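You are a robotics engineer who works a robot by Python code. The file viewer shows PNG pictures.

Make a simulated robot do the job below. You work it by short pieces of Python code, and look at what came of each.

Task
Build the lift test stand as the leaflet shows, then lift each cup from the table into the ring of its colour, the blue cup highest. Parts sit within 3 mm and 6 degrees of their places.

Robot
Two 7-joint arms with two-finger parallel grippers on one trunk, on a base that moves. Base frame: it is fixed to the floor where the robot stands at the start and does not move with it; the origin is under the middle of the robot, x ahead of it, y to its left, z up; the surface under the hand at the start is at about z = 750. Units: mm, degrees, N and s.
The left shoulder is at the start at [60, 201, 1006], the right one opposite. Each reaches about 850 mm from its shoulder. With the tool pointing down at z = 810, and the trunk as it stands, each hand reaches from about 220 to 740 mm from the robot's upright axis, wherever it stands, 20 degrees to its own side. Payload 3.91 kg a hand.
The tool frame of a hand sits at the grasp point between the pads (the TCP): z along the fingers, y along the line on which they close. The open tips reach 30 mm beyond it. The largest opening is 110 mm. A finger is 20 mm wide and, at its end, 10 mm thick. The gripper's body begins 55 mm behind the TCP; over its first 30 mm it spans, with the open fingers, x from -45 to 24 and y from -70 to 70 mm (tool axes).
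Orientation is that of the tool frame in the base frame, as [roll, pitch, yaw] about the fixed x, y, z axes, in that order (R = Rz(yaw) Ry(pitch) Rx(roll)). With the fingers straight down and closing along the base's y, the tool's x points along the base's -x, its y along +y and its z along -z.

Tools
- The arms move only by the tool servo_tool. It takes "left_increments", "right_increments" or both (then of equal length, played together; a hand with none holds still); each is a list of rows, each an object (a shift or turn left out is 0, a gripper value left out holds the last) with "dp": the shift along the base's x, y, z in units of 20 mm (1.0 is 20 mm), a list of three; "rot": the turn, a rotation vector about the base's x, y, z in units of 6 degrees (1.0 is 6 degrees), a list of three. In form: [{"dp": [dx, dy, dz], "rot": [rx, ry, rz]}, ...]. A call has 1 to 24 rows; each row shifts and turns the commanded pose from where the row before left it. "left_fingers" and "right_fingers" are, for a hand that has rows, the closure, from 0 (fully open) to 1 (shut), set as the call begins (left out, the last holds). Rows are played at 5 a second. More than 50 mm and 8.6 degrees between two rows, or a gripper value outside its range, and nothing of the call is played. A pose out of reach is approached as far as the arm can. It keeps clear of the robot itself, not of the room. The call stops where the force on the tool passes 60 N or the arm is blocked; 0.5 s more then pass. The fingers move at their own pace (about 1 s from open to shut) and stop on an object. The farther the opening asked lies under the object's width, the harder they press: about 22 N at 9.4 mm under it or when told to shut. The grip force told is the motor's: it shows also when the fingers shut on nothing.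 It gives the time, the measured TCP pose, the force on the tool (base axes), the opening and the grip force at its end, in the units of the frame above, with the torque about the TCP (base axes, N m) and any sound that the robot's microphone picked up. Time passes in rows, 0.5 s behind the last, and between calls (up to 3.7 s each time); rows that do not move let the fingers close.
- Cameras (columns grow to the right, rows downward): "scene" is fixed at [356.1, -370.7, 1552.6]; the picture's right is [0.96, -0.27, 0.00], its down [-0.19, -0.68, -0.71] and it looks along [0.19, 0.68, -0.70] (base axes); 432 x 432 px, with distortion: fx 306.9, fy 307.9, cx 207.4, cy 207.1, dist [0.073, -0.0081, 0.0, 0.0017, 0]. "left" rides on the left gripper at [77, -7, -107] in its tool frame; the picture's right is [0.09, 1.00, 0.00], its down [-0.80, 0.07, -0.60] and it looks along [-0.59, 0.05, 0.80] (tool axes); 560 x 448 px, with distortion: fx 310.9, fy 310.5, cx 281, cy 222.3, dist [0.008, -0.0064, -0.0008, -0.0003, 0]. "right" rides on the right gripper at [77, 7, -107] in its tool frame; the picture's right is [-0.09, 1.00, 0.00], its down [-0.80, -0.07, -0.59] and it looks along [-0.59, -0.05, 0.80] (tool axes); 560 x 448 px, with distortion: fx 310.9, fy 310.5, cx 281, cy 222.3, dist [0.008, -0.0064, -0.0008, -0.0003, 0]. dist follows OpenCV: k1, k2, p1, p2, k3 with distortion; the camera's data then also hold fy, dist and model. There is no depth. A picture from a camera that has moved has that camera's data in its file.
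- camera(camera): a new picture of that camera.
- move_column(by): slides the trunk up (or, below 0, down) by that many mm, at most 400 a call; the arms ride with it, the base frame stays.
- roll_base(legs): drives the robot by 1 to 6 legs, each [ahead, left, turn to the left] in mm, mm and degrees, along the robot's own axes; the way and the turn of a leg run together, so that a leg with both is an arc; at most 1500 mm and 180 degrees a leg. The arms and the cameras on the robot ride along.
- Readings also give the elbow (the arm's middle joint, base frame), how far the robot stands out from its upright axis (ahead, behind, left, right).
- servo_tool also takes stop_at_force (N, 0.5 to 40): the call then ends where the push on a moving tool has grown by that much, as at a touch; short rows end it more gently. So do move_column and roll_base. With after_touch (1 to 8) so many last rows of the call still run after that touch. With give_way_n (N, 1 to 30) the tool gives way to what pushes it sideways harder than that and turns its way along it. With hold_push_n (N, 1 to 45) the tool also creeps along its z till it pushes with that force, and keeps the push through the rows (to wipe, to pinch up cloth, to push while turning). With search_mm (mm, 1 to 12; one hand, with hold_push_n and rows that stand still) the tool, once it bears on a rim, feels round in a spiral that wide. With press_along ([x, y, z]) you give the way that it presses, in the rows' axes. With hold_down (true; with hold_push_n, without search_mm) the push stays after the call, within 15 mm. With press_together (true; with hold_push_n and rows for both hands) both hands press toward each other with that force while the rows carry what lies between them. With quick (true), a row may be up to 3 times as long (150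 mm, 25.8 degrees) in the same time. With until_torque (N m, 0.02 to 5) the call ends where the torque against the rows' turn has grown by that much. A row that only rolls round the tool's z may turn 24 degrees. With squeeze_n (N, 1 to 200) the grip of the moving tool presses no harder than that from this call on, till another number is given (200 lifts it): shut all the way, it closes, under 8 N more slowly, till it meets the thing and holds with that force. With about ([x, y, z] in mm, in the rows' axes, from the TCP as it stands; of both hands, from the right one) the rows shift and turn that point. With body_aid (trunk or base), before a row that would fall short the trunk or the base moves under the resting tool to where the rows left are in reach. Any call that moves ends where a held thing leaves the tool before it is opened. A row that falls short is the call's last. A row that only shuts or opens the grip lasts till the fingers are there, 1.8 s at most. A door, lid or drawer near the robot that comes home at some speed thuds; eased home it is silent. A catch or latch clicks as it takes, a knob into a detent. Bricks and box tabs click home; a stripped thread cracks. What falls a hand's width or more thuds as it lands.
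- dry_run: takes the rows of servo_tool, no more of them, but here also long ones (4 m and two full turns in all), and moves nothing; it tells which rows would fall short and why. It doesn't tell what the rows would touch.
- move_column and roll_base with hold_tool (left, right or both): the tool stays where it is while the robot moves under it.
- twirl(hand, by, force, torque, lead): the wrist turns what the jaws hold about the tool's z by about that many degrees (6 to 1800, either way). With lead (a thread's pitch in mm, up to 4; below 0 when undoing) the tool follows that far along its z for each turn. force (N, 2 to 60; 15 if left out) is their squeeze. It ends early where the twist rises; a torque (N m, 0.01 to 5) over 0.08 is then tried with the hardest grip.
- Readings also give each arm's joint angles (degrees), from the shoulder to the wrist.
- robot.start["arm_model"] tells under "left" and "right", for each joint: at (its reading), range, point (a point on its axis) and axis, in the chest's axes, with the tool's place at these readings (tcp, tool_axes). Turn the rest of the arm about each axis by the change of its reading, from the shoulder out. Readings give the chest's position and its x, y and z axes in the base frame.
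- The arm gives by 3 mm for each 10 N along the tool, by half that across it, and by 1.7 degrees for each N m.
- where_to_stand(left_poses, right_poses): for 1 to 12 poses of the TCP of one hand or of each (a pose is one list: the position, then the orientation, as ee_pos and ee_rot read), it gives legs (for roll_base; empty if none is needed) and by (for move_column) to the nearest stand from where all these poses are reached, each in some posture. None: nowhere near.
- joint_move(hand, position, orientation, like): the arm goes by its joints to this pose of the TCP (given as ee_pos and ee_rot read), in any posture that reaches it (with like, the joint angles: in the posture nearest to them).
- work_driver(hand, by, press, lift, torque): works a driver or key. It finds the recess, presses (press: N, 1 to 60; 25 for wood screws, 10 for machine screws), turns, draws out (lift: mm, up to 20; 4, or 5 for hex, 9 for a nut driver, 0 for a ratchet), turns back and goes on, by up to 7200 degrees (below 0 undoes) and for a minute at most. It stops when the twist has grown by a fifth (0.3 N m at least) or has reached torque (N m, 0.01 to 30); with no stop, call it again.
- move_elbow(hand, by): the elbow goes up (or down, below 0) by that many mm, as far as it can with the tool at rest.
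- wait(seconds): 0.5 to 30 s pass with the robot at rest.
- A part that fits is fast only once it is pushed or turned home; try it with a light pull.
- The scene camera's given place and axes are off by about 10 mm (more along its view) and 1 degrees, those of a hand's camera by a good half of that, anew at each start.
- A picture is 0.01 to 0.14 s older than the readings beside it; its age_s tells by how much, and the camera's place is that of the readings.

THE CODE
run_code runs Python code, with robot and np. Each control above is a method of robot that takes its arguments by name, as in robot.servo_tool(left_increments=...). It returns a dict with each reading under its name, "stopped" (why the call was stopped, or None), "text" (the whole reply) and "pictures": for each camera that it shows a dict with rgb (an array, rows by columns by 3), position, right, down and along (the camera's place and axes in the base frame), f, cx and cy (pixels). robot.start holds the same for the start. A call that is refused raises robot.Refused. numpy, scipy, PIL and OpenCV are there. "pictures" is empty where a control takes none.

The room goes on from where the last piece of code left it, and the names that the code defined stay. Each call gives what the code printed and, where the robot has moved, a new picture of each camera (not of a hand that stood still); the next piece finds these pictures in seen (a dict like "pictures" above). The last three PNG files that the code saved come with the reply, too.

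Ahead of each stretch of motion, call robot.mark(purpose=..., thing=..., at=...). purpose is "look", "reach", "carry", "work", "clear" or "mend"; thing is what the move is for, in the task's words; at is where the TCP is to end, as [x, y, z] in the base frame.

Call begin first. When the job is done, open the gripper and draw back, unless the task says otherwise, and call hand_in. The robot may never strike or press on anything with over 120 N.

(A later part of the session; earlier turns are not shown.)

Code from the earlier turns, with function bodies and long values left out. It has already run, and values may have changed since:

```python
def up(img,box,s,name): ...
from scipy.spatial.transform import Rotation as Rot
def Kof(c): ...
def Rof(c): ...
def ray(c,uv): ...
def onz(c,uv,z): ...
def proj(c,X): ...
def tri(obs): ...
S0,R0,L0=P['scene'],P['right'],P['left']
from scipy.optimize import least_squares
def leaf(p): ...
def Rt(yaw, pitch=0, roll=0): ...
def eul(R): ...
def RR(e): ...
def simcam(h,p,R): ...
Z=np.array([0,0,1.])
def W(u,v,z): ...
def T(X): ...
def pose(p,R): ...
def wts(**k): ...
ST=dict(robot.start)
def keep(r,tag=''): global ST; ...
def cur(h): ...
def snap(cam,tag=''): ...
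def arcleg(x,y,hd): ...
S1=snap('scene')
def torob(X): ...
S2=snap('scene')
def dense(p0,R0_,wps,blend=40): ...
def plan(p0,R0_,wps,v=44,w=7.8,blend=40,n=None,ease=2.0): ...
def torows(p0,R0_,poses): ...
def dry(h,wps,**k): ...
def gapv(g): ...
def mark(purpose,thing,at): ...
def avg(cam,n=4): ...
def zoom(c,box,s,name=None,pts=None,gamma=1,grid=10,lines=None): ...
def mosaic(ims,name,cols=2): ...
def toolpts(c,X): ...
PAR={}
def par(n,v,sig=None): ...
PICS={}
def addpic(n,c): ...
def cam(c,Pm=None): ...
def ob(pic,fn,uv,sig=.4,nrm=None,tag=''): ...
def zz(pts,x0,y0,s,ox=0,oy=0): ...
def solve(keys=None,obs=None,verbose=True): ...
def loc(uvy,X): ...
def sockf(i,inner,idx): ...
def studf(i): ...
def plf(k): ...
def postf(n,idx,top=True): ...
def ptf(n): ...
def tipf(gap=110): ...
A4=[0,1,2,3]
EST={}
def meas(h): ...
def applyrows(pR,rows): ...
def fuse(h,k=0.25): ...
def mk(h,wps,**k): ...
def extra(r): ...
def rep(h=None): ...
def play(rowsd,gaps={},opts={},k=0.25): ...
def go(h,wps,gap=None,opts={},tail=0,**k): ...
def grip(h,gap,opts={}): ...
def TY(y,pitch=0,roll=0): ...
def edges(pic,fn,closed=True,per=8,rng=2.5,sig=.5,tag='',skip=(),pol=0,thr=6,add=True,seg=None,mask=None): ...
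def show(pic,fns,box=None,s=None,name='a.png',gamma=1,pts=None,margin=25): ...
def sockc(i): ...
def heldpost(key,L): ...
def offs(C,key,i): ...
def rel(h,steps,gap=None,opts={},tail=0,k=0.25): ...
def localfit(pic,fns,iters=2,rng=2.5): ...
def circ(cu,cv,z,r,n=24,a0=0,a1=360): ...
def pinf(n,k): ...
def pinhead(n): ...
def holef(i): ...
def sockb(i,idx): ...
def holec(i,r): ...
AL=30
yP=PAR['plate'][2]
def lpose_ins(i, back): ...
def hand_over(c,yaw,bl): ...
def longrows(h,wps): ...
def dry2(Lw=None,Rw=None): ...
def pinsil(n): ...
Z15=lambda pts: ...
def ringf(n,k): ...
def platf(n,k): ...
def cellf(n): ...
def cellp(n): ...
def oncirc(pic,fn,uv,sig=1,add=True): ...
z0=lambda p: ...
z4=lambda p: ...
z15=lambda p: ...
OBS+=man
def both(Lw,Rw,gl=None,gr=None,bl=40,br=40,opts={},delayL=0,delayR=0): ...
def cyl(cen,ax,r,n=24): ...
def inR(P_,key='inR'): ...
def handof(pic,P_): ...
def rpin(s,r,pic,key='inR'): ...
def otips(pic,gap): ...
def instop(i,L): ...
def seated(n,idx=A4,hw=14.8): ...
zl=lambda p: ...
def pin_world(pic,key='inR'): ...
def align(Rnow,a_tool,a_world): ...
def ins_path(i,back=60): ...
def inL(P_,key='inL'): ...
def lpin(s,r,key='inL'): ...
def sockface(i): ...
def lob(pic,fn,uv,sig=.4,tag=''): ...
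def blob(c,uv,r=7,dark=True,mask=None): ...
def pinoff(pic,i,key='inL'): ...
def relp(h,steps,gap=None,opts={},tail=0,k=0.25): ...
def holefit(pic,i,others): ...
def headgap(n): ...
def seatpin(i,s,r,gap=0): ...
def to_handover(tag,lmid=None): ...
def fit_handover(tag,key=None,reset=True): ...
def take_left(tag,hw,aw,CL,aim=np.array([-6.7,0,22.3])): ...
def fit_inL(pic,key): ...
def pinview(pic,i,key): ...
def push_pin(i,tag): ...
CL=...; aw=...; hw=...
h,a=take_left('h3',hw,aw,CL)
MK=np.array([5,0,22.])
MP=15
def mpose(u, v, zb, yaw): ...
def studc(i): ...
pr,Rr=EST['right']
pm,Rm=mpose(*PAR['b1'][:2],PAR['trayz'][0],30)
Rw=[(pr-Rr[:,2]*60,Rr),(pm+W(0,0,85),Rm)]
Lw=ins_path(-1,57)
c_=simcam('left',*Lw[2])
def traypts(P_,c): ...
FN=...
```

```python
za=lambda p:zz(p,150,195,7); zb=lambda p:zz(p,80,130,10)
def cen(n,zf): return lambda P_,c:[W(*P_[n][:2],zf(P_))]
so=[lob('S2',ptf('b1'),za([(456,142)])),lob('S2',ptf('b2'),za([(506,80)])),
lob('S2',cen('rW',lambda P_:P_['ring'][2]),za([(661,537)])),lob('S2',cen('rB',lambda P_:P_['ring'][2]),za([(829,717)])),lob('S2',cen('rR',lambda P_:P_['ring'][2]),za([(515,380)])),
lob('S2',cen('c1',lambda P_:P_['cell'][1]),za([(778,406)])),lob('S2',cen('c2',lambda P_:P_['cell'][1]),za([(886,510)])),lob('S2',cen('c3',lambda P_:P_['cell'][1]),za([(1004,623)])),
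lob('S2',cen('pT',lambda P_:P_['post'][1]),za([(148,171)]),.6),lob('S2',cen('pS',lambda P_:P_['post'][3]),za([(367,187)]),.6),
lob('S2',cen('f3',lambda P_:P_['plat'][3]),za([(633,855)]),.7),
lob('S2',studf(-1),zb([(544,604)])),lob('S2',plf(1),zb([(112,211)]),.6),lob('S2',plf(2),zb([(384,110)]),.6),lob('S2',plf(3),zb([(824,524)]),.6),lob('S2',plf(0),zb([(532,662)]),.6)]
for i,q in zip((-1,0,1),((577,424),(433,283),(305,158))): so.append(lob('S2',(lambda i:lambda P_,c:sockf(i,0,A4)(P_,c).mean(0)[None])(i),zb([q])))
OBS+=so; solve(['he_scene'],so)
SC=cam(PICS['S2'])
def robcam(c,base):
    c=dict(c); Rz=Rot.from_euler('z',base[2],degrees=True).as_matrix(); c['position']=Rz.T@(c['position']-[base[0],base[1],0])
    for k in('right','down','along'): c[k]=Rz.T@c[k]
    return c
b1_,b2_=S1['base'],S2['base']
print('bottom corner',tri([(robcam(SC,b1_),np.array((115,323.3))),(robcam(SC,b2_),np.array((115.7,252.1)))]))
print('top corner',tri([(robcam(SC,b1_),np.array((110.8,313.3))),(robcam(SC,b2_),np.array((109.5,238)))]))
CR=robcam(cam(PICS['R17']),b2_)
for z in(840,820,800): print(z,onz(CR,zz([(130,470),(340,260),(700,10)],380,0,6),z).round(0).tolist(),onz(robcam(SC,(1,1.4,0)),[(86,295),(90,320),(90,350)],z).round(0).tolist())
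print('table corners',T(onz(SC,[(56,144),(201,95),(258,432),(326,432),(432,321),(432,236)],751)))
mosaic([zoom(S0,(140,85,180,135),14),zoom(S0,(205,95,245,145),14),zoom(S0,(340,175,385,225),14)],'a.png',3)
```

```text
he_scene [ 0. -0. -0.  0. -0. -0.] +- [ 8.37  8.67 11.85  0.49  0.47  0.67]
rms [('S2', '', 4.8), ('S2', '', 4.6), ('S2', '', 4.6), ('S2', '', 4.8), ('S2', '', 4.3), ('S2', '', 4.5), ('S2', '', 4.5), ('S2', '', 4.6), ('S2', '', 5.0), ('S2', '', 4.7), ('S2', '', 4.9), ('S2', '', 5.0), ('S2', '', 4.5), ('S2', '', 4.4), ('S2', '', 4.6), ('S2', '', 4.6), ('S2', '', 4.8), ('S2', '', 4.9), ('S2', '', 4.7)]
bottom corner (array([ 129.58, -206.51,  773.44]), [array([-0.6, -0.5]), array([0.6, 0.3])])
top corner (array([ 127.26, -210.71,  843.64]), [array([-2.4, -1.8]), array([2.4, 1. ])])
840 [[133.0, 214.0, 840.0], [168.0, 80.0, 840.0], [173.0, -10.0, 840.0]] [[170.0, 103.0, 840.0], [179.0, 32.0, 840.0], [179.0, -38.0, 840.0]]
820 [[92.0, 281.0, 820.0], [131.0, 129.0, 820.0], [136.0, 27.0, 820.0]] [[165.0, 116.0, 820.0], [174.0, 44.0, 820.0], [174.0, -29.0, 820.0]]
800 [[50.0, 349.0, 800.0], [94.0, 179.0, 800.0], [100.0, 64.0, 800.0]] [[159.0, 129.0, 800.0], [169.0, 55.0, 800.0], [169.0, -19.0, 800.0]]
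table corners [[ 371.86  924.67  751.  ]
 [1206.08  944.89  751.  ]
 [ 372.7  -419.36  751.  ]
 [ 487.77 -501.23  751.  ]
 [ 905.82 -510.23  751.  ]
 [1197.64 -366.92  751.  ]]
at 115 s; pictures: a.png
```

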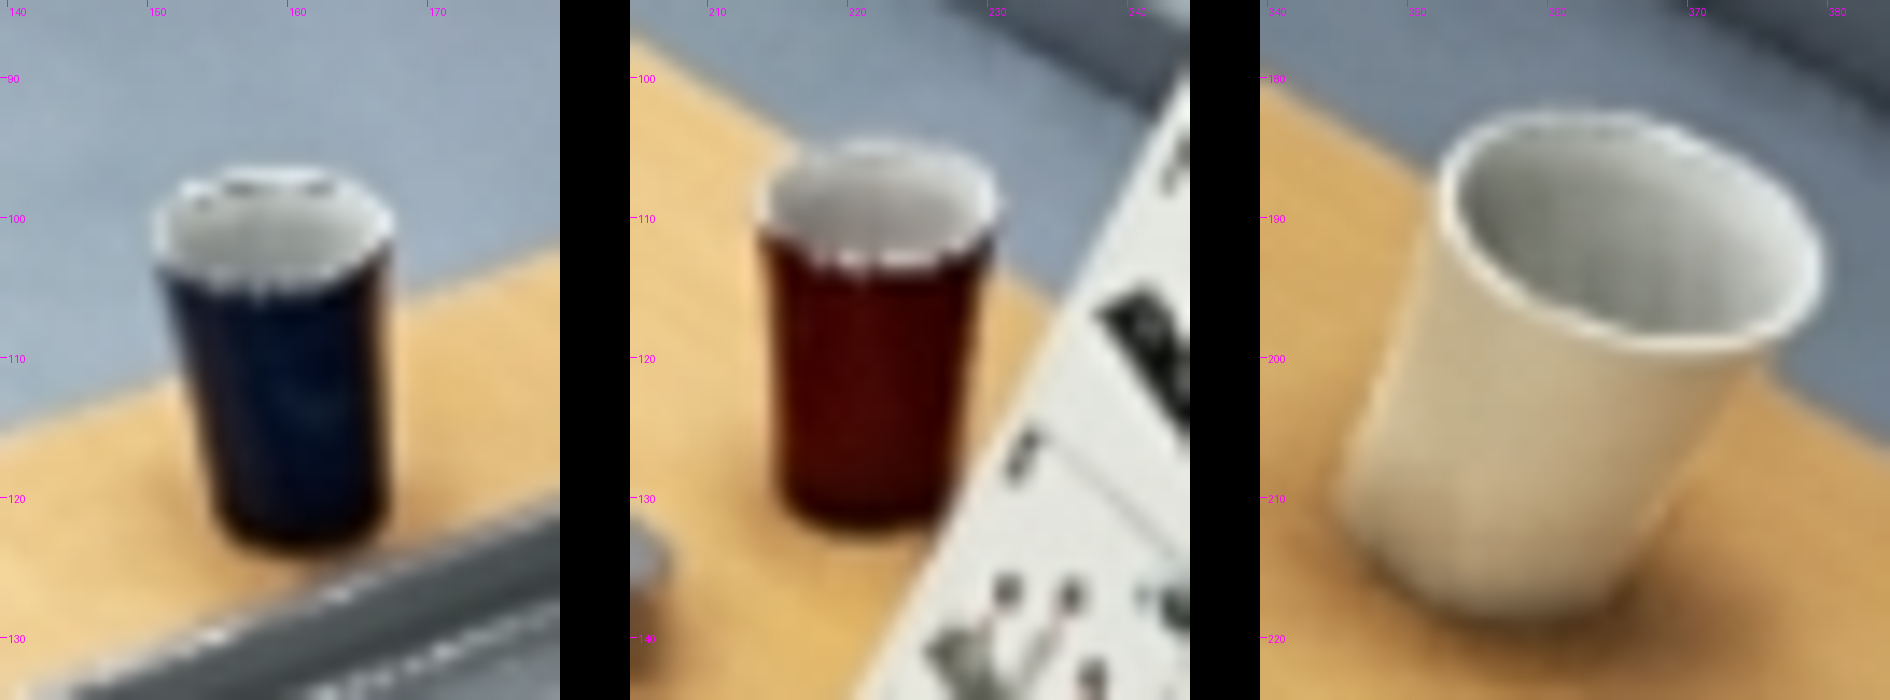

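```python
_ls=least_squares
def least_squares(f,x0,**k):
    x0=np.array(x0,float); k.pop('x_scale',None); r=_ls(lambda d:f(x0+d),np.zeros(len(x0)),**k); r.x=x0+r.x; return r
solve(['he_scene'],so); SC=cam(PICS['S2'])
print('table corners',T(onz(SC,[(56,144),(201,95),(258,432),(326,432),(432,321),(432,236)],751)))
print('bottom corner',tri([(robcam(SC,b1_),np.array((115,323.3))),(robcam(SC,b2_),np.array((115.7,252.1)))]))
if 17<ST['left_finger_gap']<20:
    mark('carry','pin',lpose_ins(-1,0)[0])
    grip('right',32)
    p,R=lpose_ins(-1,57); p=p+W(0,0,1); t=T(p)
    Lw=[(W(t[0]+25,t[1]-10,930),TY(yP-12,AL+6)),(W(t[0],t[1],850),R),(p,R)]
    both(Lw,Rw,bl=[50,25],br=[25,20],delayL=3)
    addpic('R24',snap('right'));addpic('L18',snap('left'))
    pinview('L18',-1,'inL3')
    show('L18',[seatpin(0,0,10),seatpin(0,15.4,10),sockface(0)],s=8,gamma=.6,name='b.png')
```

```text
he_scene [ 6.18 13.34 10.34 -0.27  0.35  0.12] +- [4.31 5.31 2.33 0.29 0.23 0.19]
rms []
table corners [[ 377.97  872.04  751.  ]
 [1186.48  886.02  751.  ]
 [ 372.68 -431.01  751.  ]
 [ 484.96 -511.8   751.  ]
 [ 894.08 -522.98  751.  ]
 [1179.42 -384.48  751.  ]]
bottom corner (array([ 135.73, -212.38,  745.4 ]), [array([-0.4, -0.3]), array([0.3, 0.2])])
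t 116.1 right T [ 569.45  329.27 1008.8 ] meas-est [0.76 0.11 0.52] [-0.01  0.02 -0.06] F(uvz) [1.01 0.69 0.6 ] M [ 0.02 -0.03 -0.03] gap 32.2 grip 0.1 q [28.2, 26.7, 21.2, 96.9, 29.3, 79.2, -119.1]
t 119.9 left T [447.56 422.58 798.3 ] meas-est [ 0.01 -1.92 -0.57] [ 0.09  0.   -0.04] F(uvz) [ 0.19 -0.07  0.1 ] M [ 0.01  0.01 -0.02] gap 18.4 grip 22.1 q [-46.1, 49.3, -4.6, 132.2, 52.9, -27.0, -34.9]
t 119.9 right T [643.13  60.58 872.5 ] meas-est [-0.37 -1.02 -1.27] [ 0.18 -0.13 -0.07] F(uvz) [0.26 0.12 0.2 ] M [ 0.03 -0.   -0.02] gap 32.2 grip 0.0 q [26.3, 15.2, -11.4, 111.2, -3.4, 31.2, -44.8]
tip px [[263.46 245.51]] hole px [[266.46 248.53]]
tip->hole (plate axes) [ 7.57  2.27 -1.  ] axis deg (yaw,up) [-0.05  0.14]
at 120 s; pictures: scene, right, left, a.png, b.png
```

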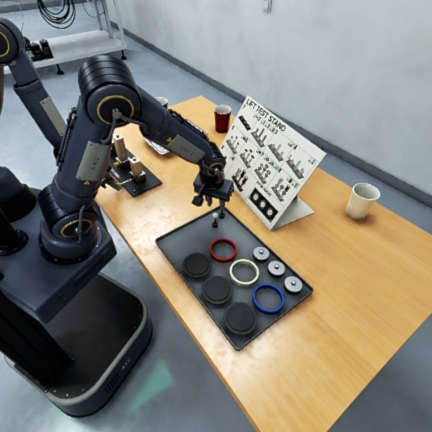

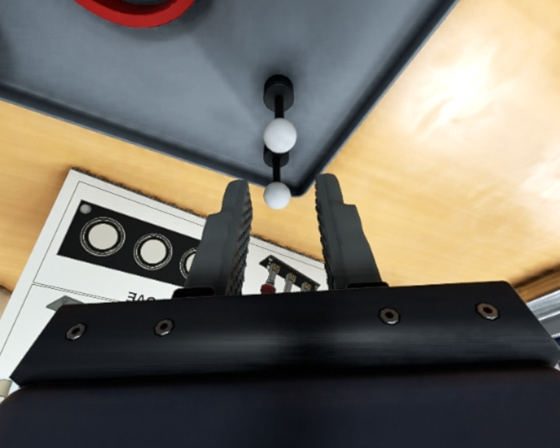

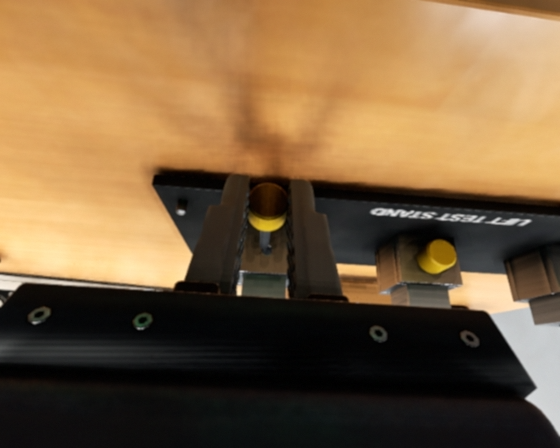

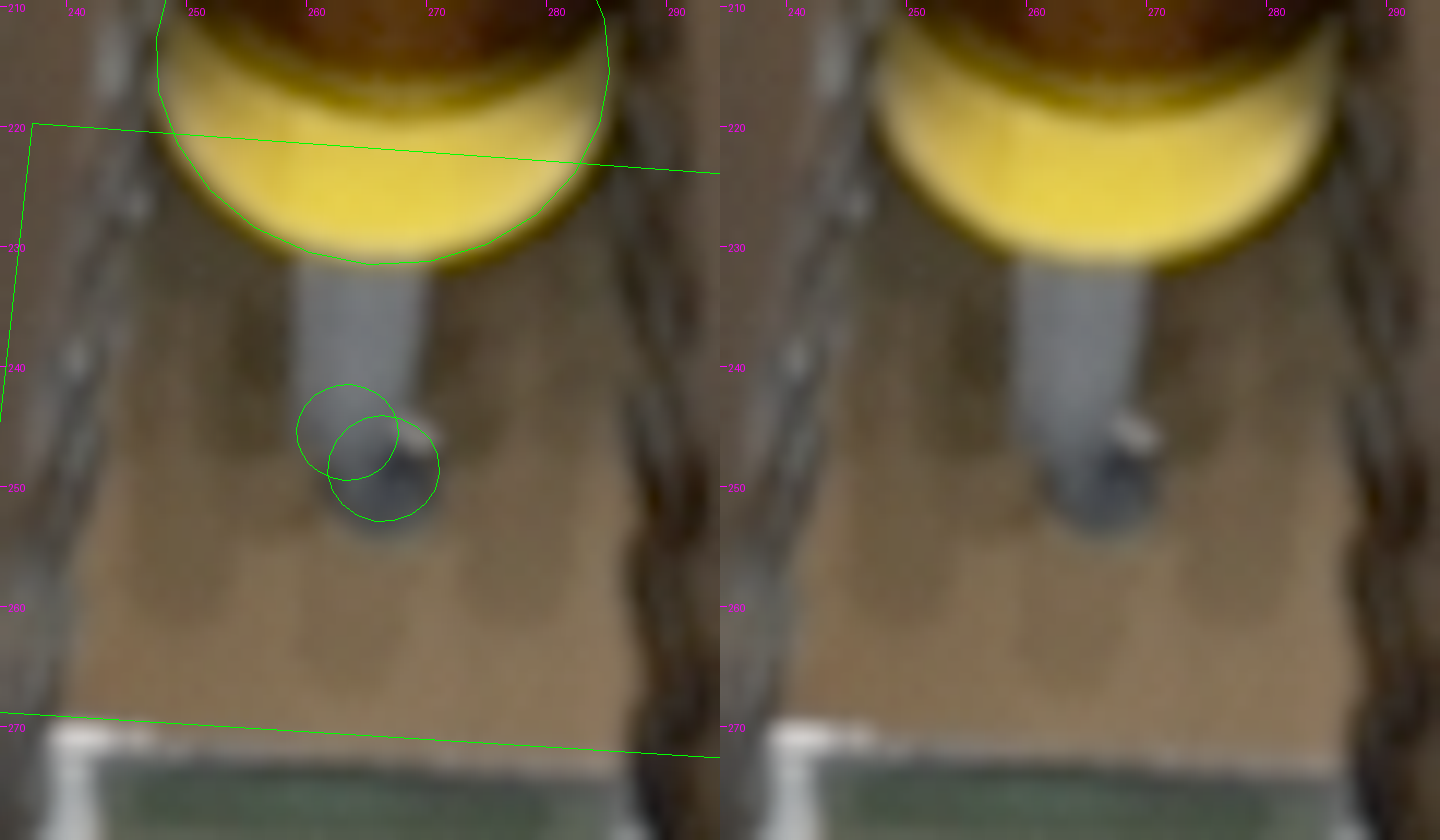

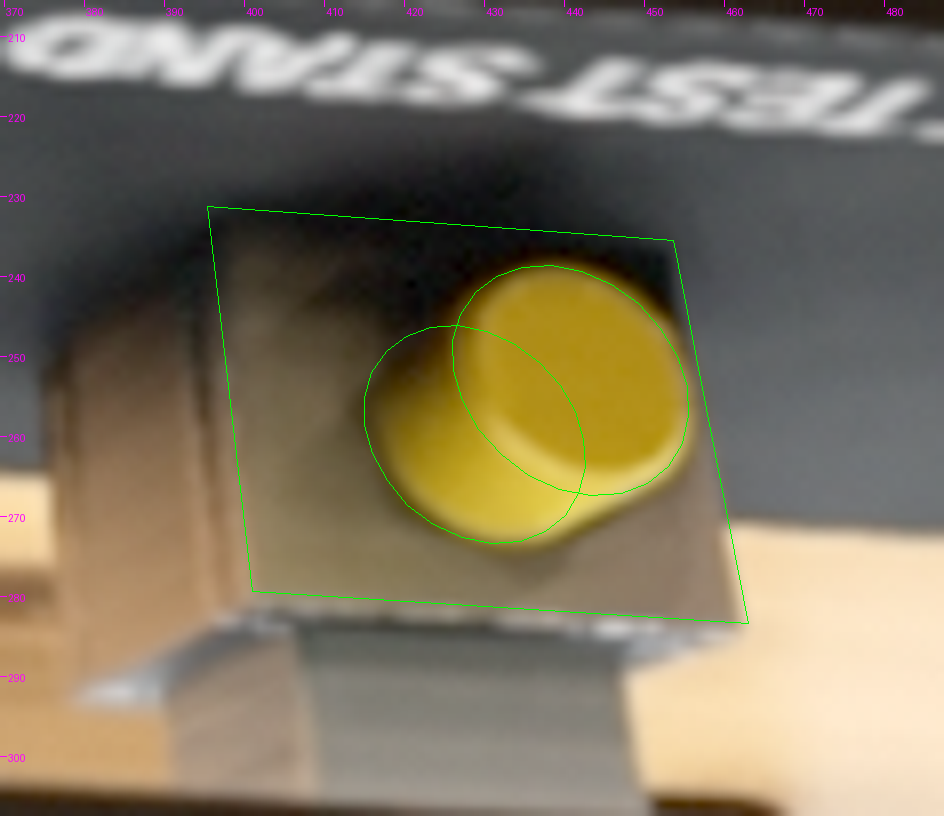

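```python
mark('work','pin',lpose_ins(-1,0)[0])
relp('left',[(2.2,1.2,0.6),(2.2,0.4,0.2)])
addpic('L19',snap('left')); pinview('L19',-1,'inL3')
```

```text
t 120.7 left T [451.74 424.85 800.8 ] meas-est [-0.18 -0.87  1.27] [ 0.06  0.1  -0.03] F(uvz) [-0.25 -0.65 -0.4 ] M [ 0.04 -0.   -0.02] gap 18.4 grip 22.3 q [-46.0, 48.9, -5.3, 131.6, 53.1, -26.0, -35.8]
tip px [[263.46 245.51]] hole px [[263.67 243.96]]
tip->hole (plate axes) [ 3.26  0.1  -2.64] axis deg (yaw,up) [-0.05 -0.01]
at 121 s; pictures: scene, left, a.png
```

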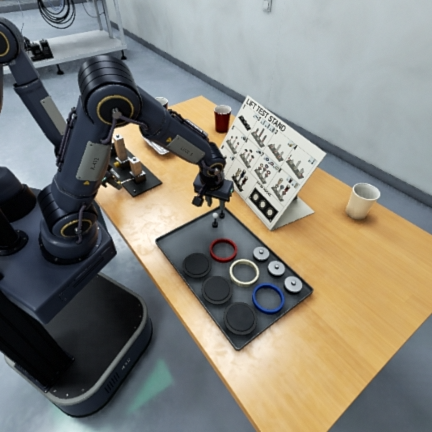

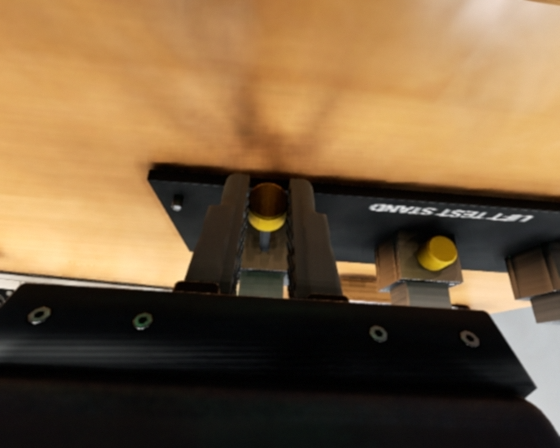

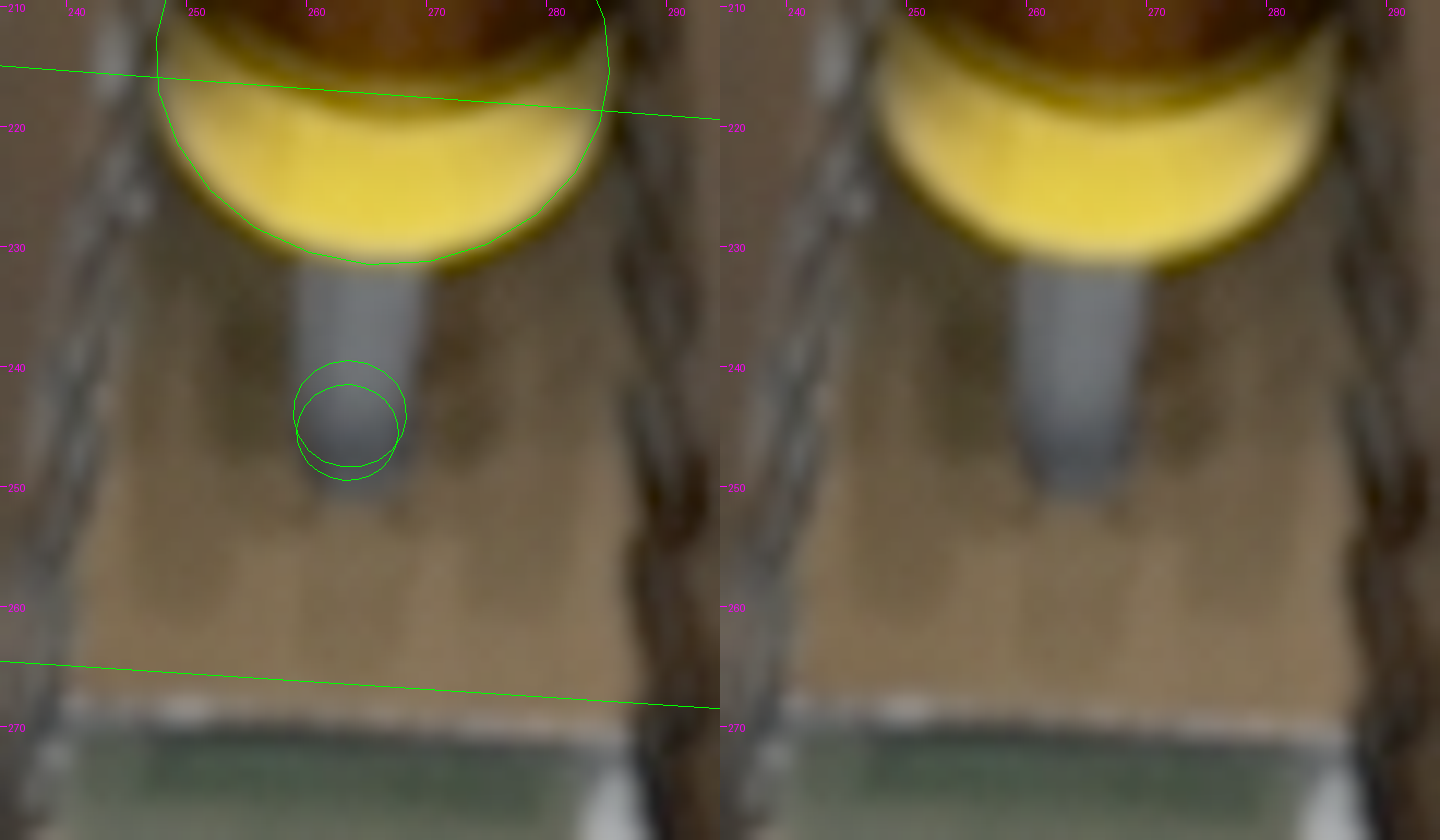

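```python
push_pin(-1,'L20')
def mbase(n,h,r=10): return lambda P_,c:circ(*P_[n][:2],P_['trayz'][0]+h,r)
def ballf(n,r=9):
    def f(P_,c): X=W(*P_[n]); return cyl(X,X-c['position'],r)
    return f
show('R24',[mbase('b1',0),mbase('b1',12),ballf('b1'),ballf('b2'),mbase('b2',12)],name='b.png',gamma=.5,s=7,margin=15)
```

```text
['the left tool went since the first touch: [0.1, 0.4, 0.3]']
t 142.1 left T [502.43 426.33 799.4 ] meas-est [50.56  0.82 -0.45] [ 0.82  0.79 -0.08] F(uvz) [-6.98 -2.07 -0.2 ] M [-0.05  0.14 -0.01] gap 18.4 grip 21.9 q [-52.0, 52.4, -16.4, 121.5, 59.6, -14.3, -42.9]
[50.72  0.25 -1.4 ] [ 2.09 -0.48 -1.53]
L20 head edge 230.44 socket edge 241.9 diff 11.46
at 142 s; pictures: scene, left, a.png, b.png
```

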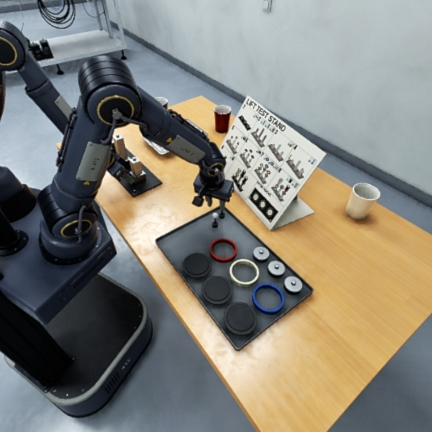

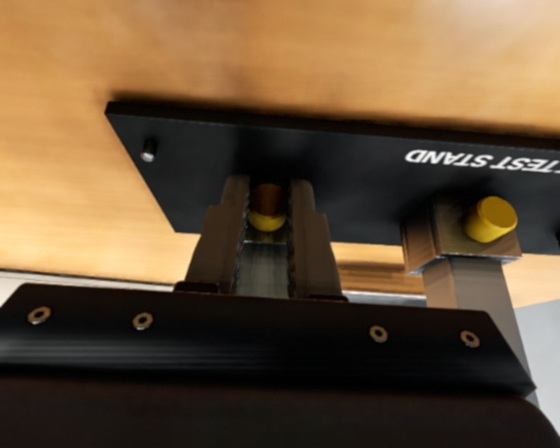

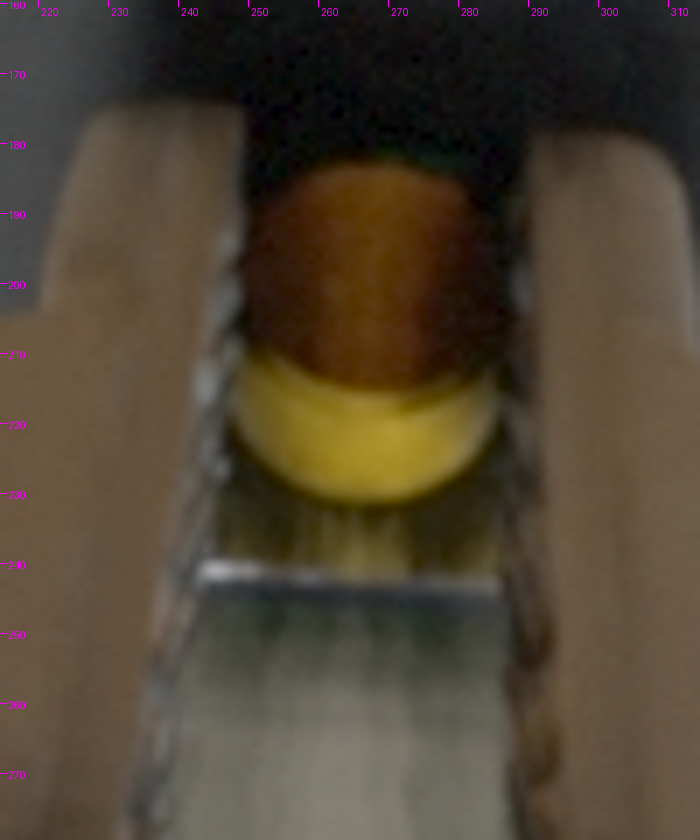

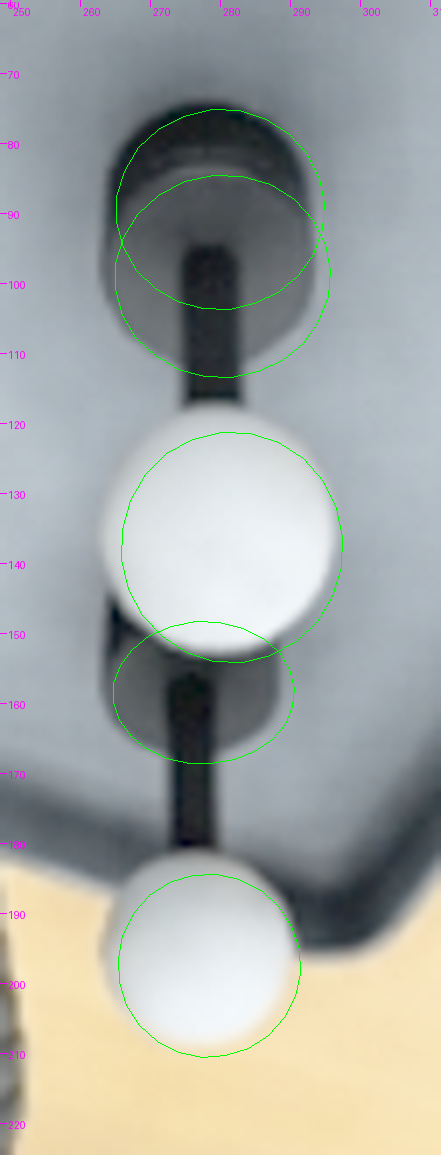

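```python
zm=lambda p:zz(p,249,60,7)
ob('R24',ptf('b1'),zm([(218,531)]));ob('R24',ptf('b2'),zm([(199,949)]));ob('R24',cen('b1',lambda P_:P_['trayz'][0]+12.3) if False else (lambda P_,c:[W(*P_['b1'][:2],P_['trayz'][0]+12.3)]),zm([(208,265)]),.7)
solve(['n_R24'],[o for o in OBS if o['pic']=='R24'],verbose=2)
C=cam(PICS['R24']); print(T(C['p']),T(EST['right'][0])); EST['right']=((C['p']*2+EST['right'][0])/3,EST['right'][1])
PARKL=(W(400,865,915),TY(-60,38))
mark('clear','pin',PARKL[0])
grip('left',40); EST['left']=cur('left'); pl_,Rl=EST['left']
pm,Rm=mpose(*PAR['b1'][:2],PAR['trayz'][0],30)
Lw=[(pl_-Rl[:,2]*45,Rl),(W(455,520,915),TY(-8,AL)),PARKL]
dry2(Lw,[(pm,Rm)]*3)
rl=mk('left',Lw,blend=[20,60]); rr=mk('right',[(pm,Rm)],v=20)
play({'left':rl,'right':[{'dp':[0,0,0]}]*(len(rl)-len(rr))+rr},{'left':110 if False else None})
addpic('R25',snap('right')); addpic('L21',snap('left'))
show('R25',[mbase('b1',0),mbase('b1',12),ballf('b1',9.7)],name='a.png',gamma=.5,s=7,margin=25)
```

```text
n_R24 [ 0.18  1.62  0.34  0.06 -0.03  0.01] +- [0.37 0.41 0.41 0.09 0.08 0.08]
rms []
[644.18  62.04 871.98] [643.41  61.34 873.45]
t 143.3 left T [502.88 426.37 798.9 ] meas-est [ 0.44  0.05 -0.5 ] [-0.   0.1 -0.1] F(uvz) [-0.21  0.29  0.3 ] M [-0.01  0.    0.  ] gap 40.3 grip 0.0 q [-52.3, 52.5, -16.8, 121.3, 60.1, -13.8, -43.2]
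every row is in reach
t 146.6 left T [403.7 867.5 917.9] meas-est [3.7 2.5 2.9] [-1.67  0.29 -0.17] F(uvz) [-0.27  0.42  0.3 ] M [ 0.02 -0.02  0.02] gap 40.3 grip 0.1 q [12.4, 39.8, -41.2, 73.7, 40.5, 88.6, -137.8]
t 146.6 right T [643.8  61.5 788.8] meas-est [ 0.3  -0.1   0.03] [ 0.1  -0.17 -0.  ] F(uvz) [-0.56 -0.64  0.4 ] M [ 0.01 -0.05 -0.03] gap 32.2 grip 0.2 q [33.5, 27.2, -7.9, 112.2, 0.5, 17.7, -51.0]
at 147 s; pictures: scene, right, left, a.png
```

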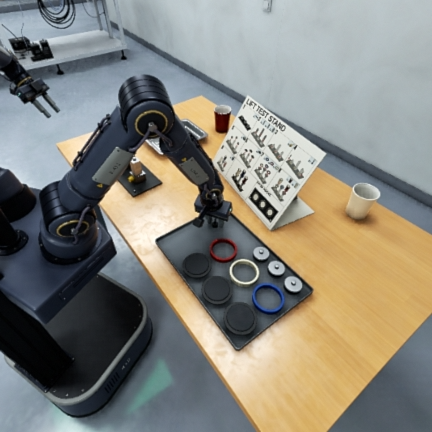

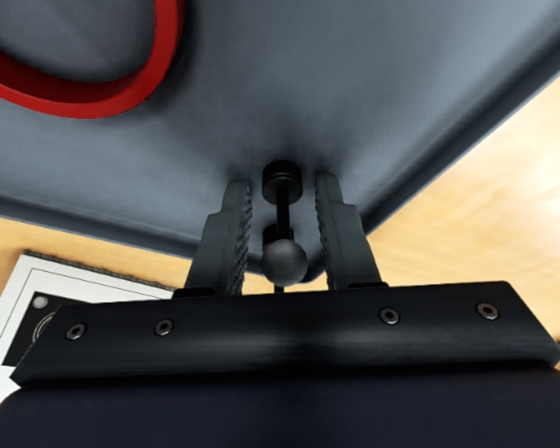

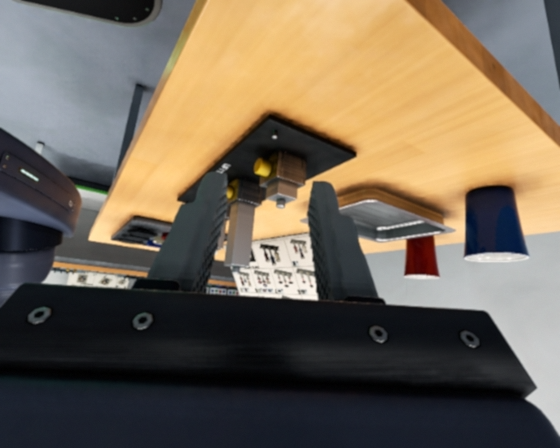

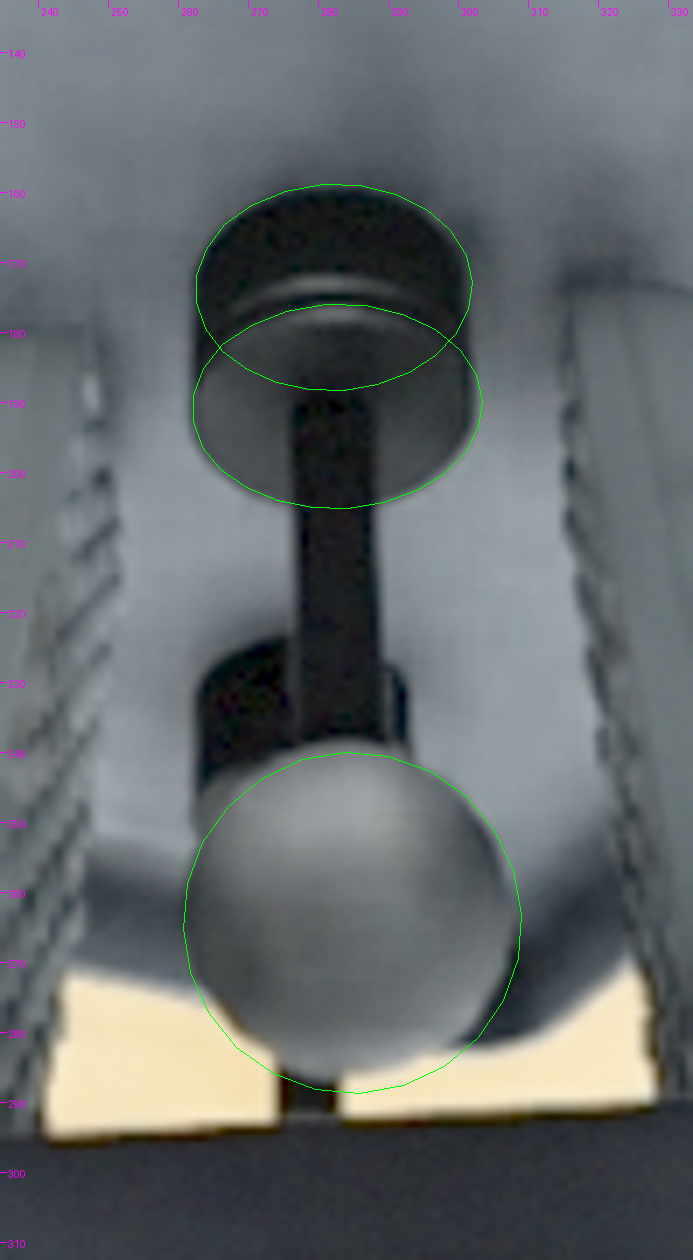

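```python
grip('right',0); addpic('R26',snap('right'))
def inhand(c,X): C=cam(c); return C['R'].T@(np.array(X)-C['p'])
# marker foot (bottom centre) and its axis in the tool frame
par('inM',list(inhand(PICS['R25'],W(*PAR['b1'][:2],PAR['trayz'][0]))*[1,0,1])+[0,0],np.array([1,.4,.5,1,1])); AXM=Rm.T@Z
def heldm(h,r,key='inM'):
    def f(P_,c):
        x,y,z,ry,rx=P_[key]; ax=Rot.from_euler('xy',[rx,ry],degrees=True).apply(AXM); X=np.array([x,y,z])+ax*h
        return toolpts(c,cyl(X,ax,r) if r else [X])
    return f
def carry_marker(i,yaw,via,tag,key='inM'):
    s=studc(i); R=TY(yaw,MP); foot=PAR[key][:3]; p0,R0_=EST['right']
    mark('carry','marker',W(s[0],s[1],761)-R@foot)
    go('right',[(p0+Z*85,R0_)]+via+[(W(s[0],s[1],s[2]+55)-R@foot,R),(W(s[0],s[1],s[2]+9)-R@foot,R)],blend=[35]+[45]*len(via)+[25])
    addpic(tag,snap('right'))
    mosaic([show(tag,[heldm(0,10,key),heldm(12.3,10,key),lambda P_,c:circ(*studc(i),3.5),lambda P_,c:circ(*studc(i)[:2],761,3.5)],box=(245,130,320,230),s=9,gamma=.5,name=None),zoom(PICS[tag],(245,130,320,230),9,gamma=.5)],'a.png')
if 17<ST['right_finger_gap']<21: carry_marker(-1,30,[],'R27')
```

```text
t 147.3 right T [643.02  62.55 788.9 ] meas-est [-0.56  0.97  0.12] [ 0.03 -0.04 -0.  ] F(uvz) [0.04 0.09 0.4 ] M [-0.02  0.03 -0.01] gap 19.2 grip 21.0 q [33.3, 27.1, -8.0, 112.3, 0.4, 17.8, -50.9]
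t 150.9 right T [502.77 370.07 812.8 ] meas-est [ 0.38 -0.12  0.38] [ 0.05 -0.09 -0.  ] F(uvz) [-0.64 -0.29  0.  ] M [ 0.04  0.   -0.03] gap 19.1 grip 22.4 q [-44.5, 39.7, -27.9, 129.4, -34.0, 8.3, 46.1]
at 151 s; pictures: scene, right, a.png
```

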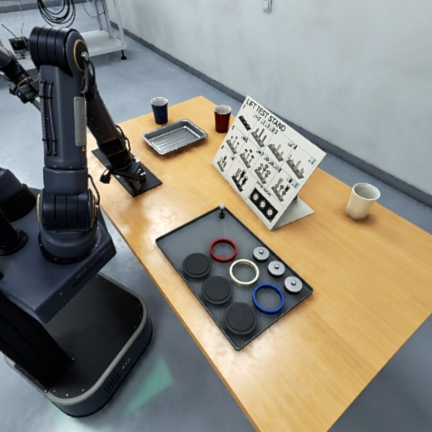

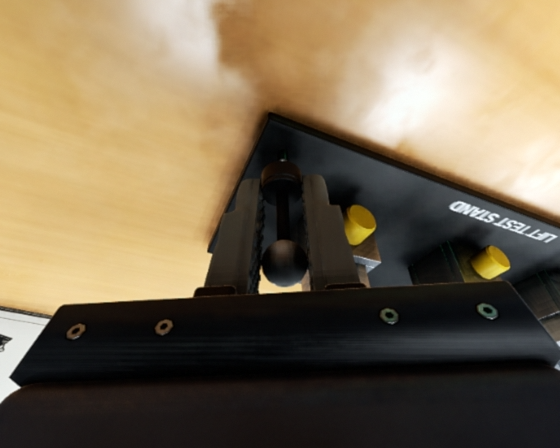

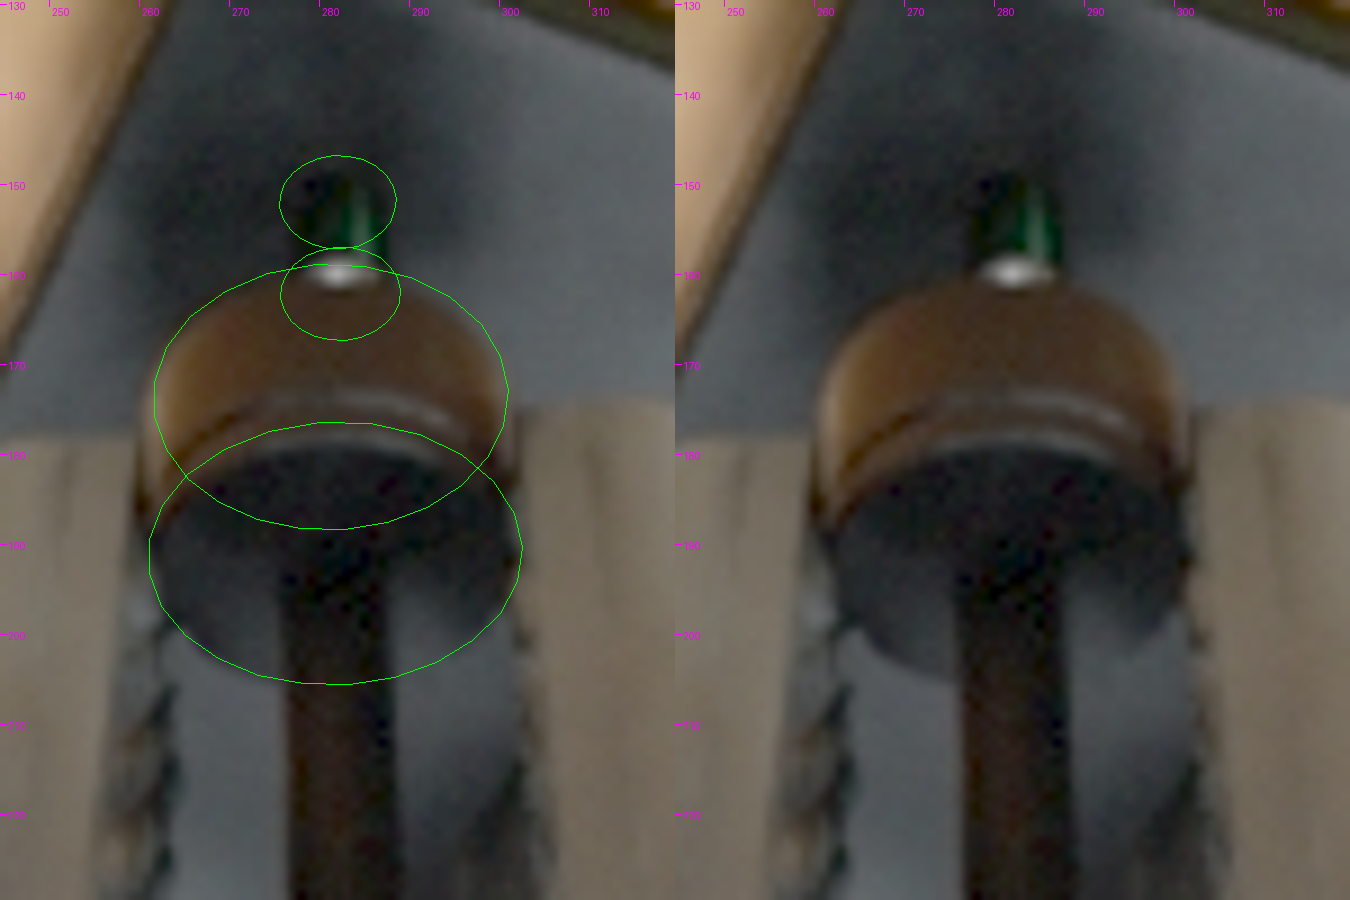

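```python
C=cam(PICS['R27']); foot=T(toolpts(C,[PAR['inM'][:3]]))[0]; d=studc(-1)-foot; print(d, T(C['p']-EST['right'][0]))
mark('carry','marker',EST['right'][0]-Z*18)
z0_=cur('right')[0][2]
rel('right',[(d[0]*.7,d[1]*.7+.1,-3),(0,0,-3),(0,0,-3),(0,0,-2.5),(0,0,-2.5),(0,0,-2),(0,0,-1),(0,0,-1),(0,0,-1)],opts={'stop_at_force':4})
print('went down',z0_-cur('right')[0][2],'needed',foot[2]-PAR['pl'][2])
addpic('R28',snap('right')); zoom(PICS['R28'],(235,130,330,300),6,'a.png',gamma=.5)
```

```text
[-0.48  0.59 -9.12] [ 0.35 -0.53  0.02]
['heard: snap', "stopped in row 8 (right hand): the force on the tool changed by as much as was asked; the commanded pose now lies on the row's line, as far along as the tool got"]
STOP stopped in row 8 (right hand): the force on the tool changed by as much as was asked; the commanded pose now lies on the row's line, as far along as the tool got
t 153.1 right T [503.22 370.97 796.4 ] meas-est [1.07 0.3  2.88] [ 0.04 -0.06 -0.  ] F(uvz) [ 0.21 -0.29 -3.3 ] M [ 0.05 -0.01  0.02] gap 19.1 grip 22.2 q [-45.0, 43.8, -29.3, 129.4, -33.7, 4.2, 47.0]
went down 16.399999999999977 needed 17.488274971233295
at 153 s; pictures: scene, right, a.png
```

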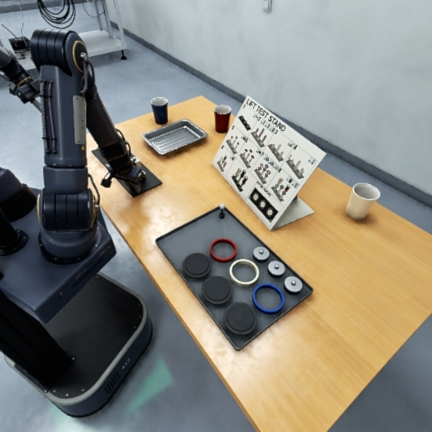

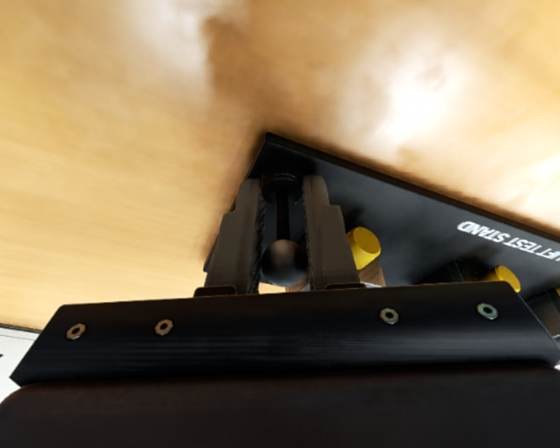

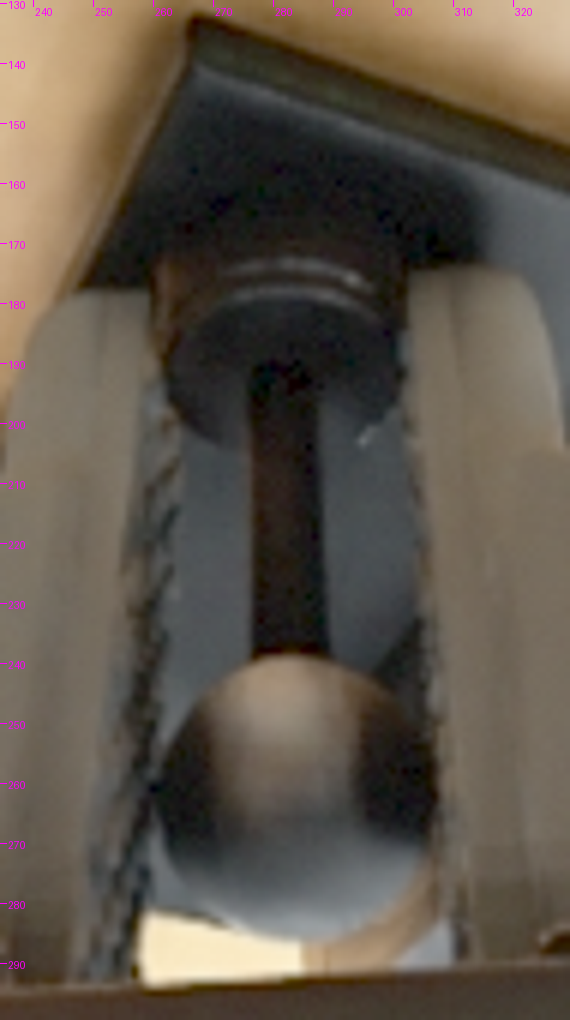

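```python
def plateoutline(P_,c): return np.vstack([plf(k)(P_,c) for k in A4])
def plateb(P_,c): return plateoutline(P_,c)-Z*10
a=show('R27',[seatpin(-1,0,10),seatpin(-1,15.4,10),sockface(-1),seatpin(0,0,10),seatpin(0,15.4,10),sockface(0)],box=(330,190,530,300),s=7,gamma=.5,name=None)
mosaic([a,zoom(PICS['R27'],(330,190,530,300),7,gamma=.5)],'a.png',1)
addpic('L22',avg('left',4))
a=show('L22',[seatpin(1,0,10),seatpin(1,15.4,10),sockface(1),seatpin(0,0,10),seatpin(0,15.4,10),studf(1),plateoutline],box=(215,105,320,220),s=7,gamma=.6,name=None)
mosaic([a,zoom(PICS['L22'],(215,105,320,220),7,gamma=.6)],'b.png',2)
```

```text
at 153 s; pictures: a.png, b.png
```

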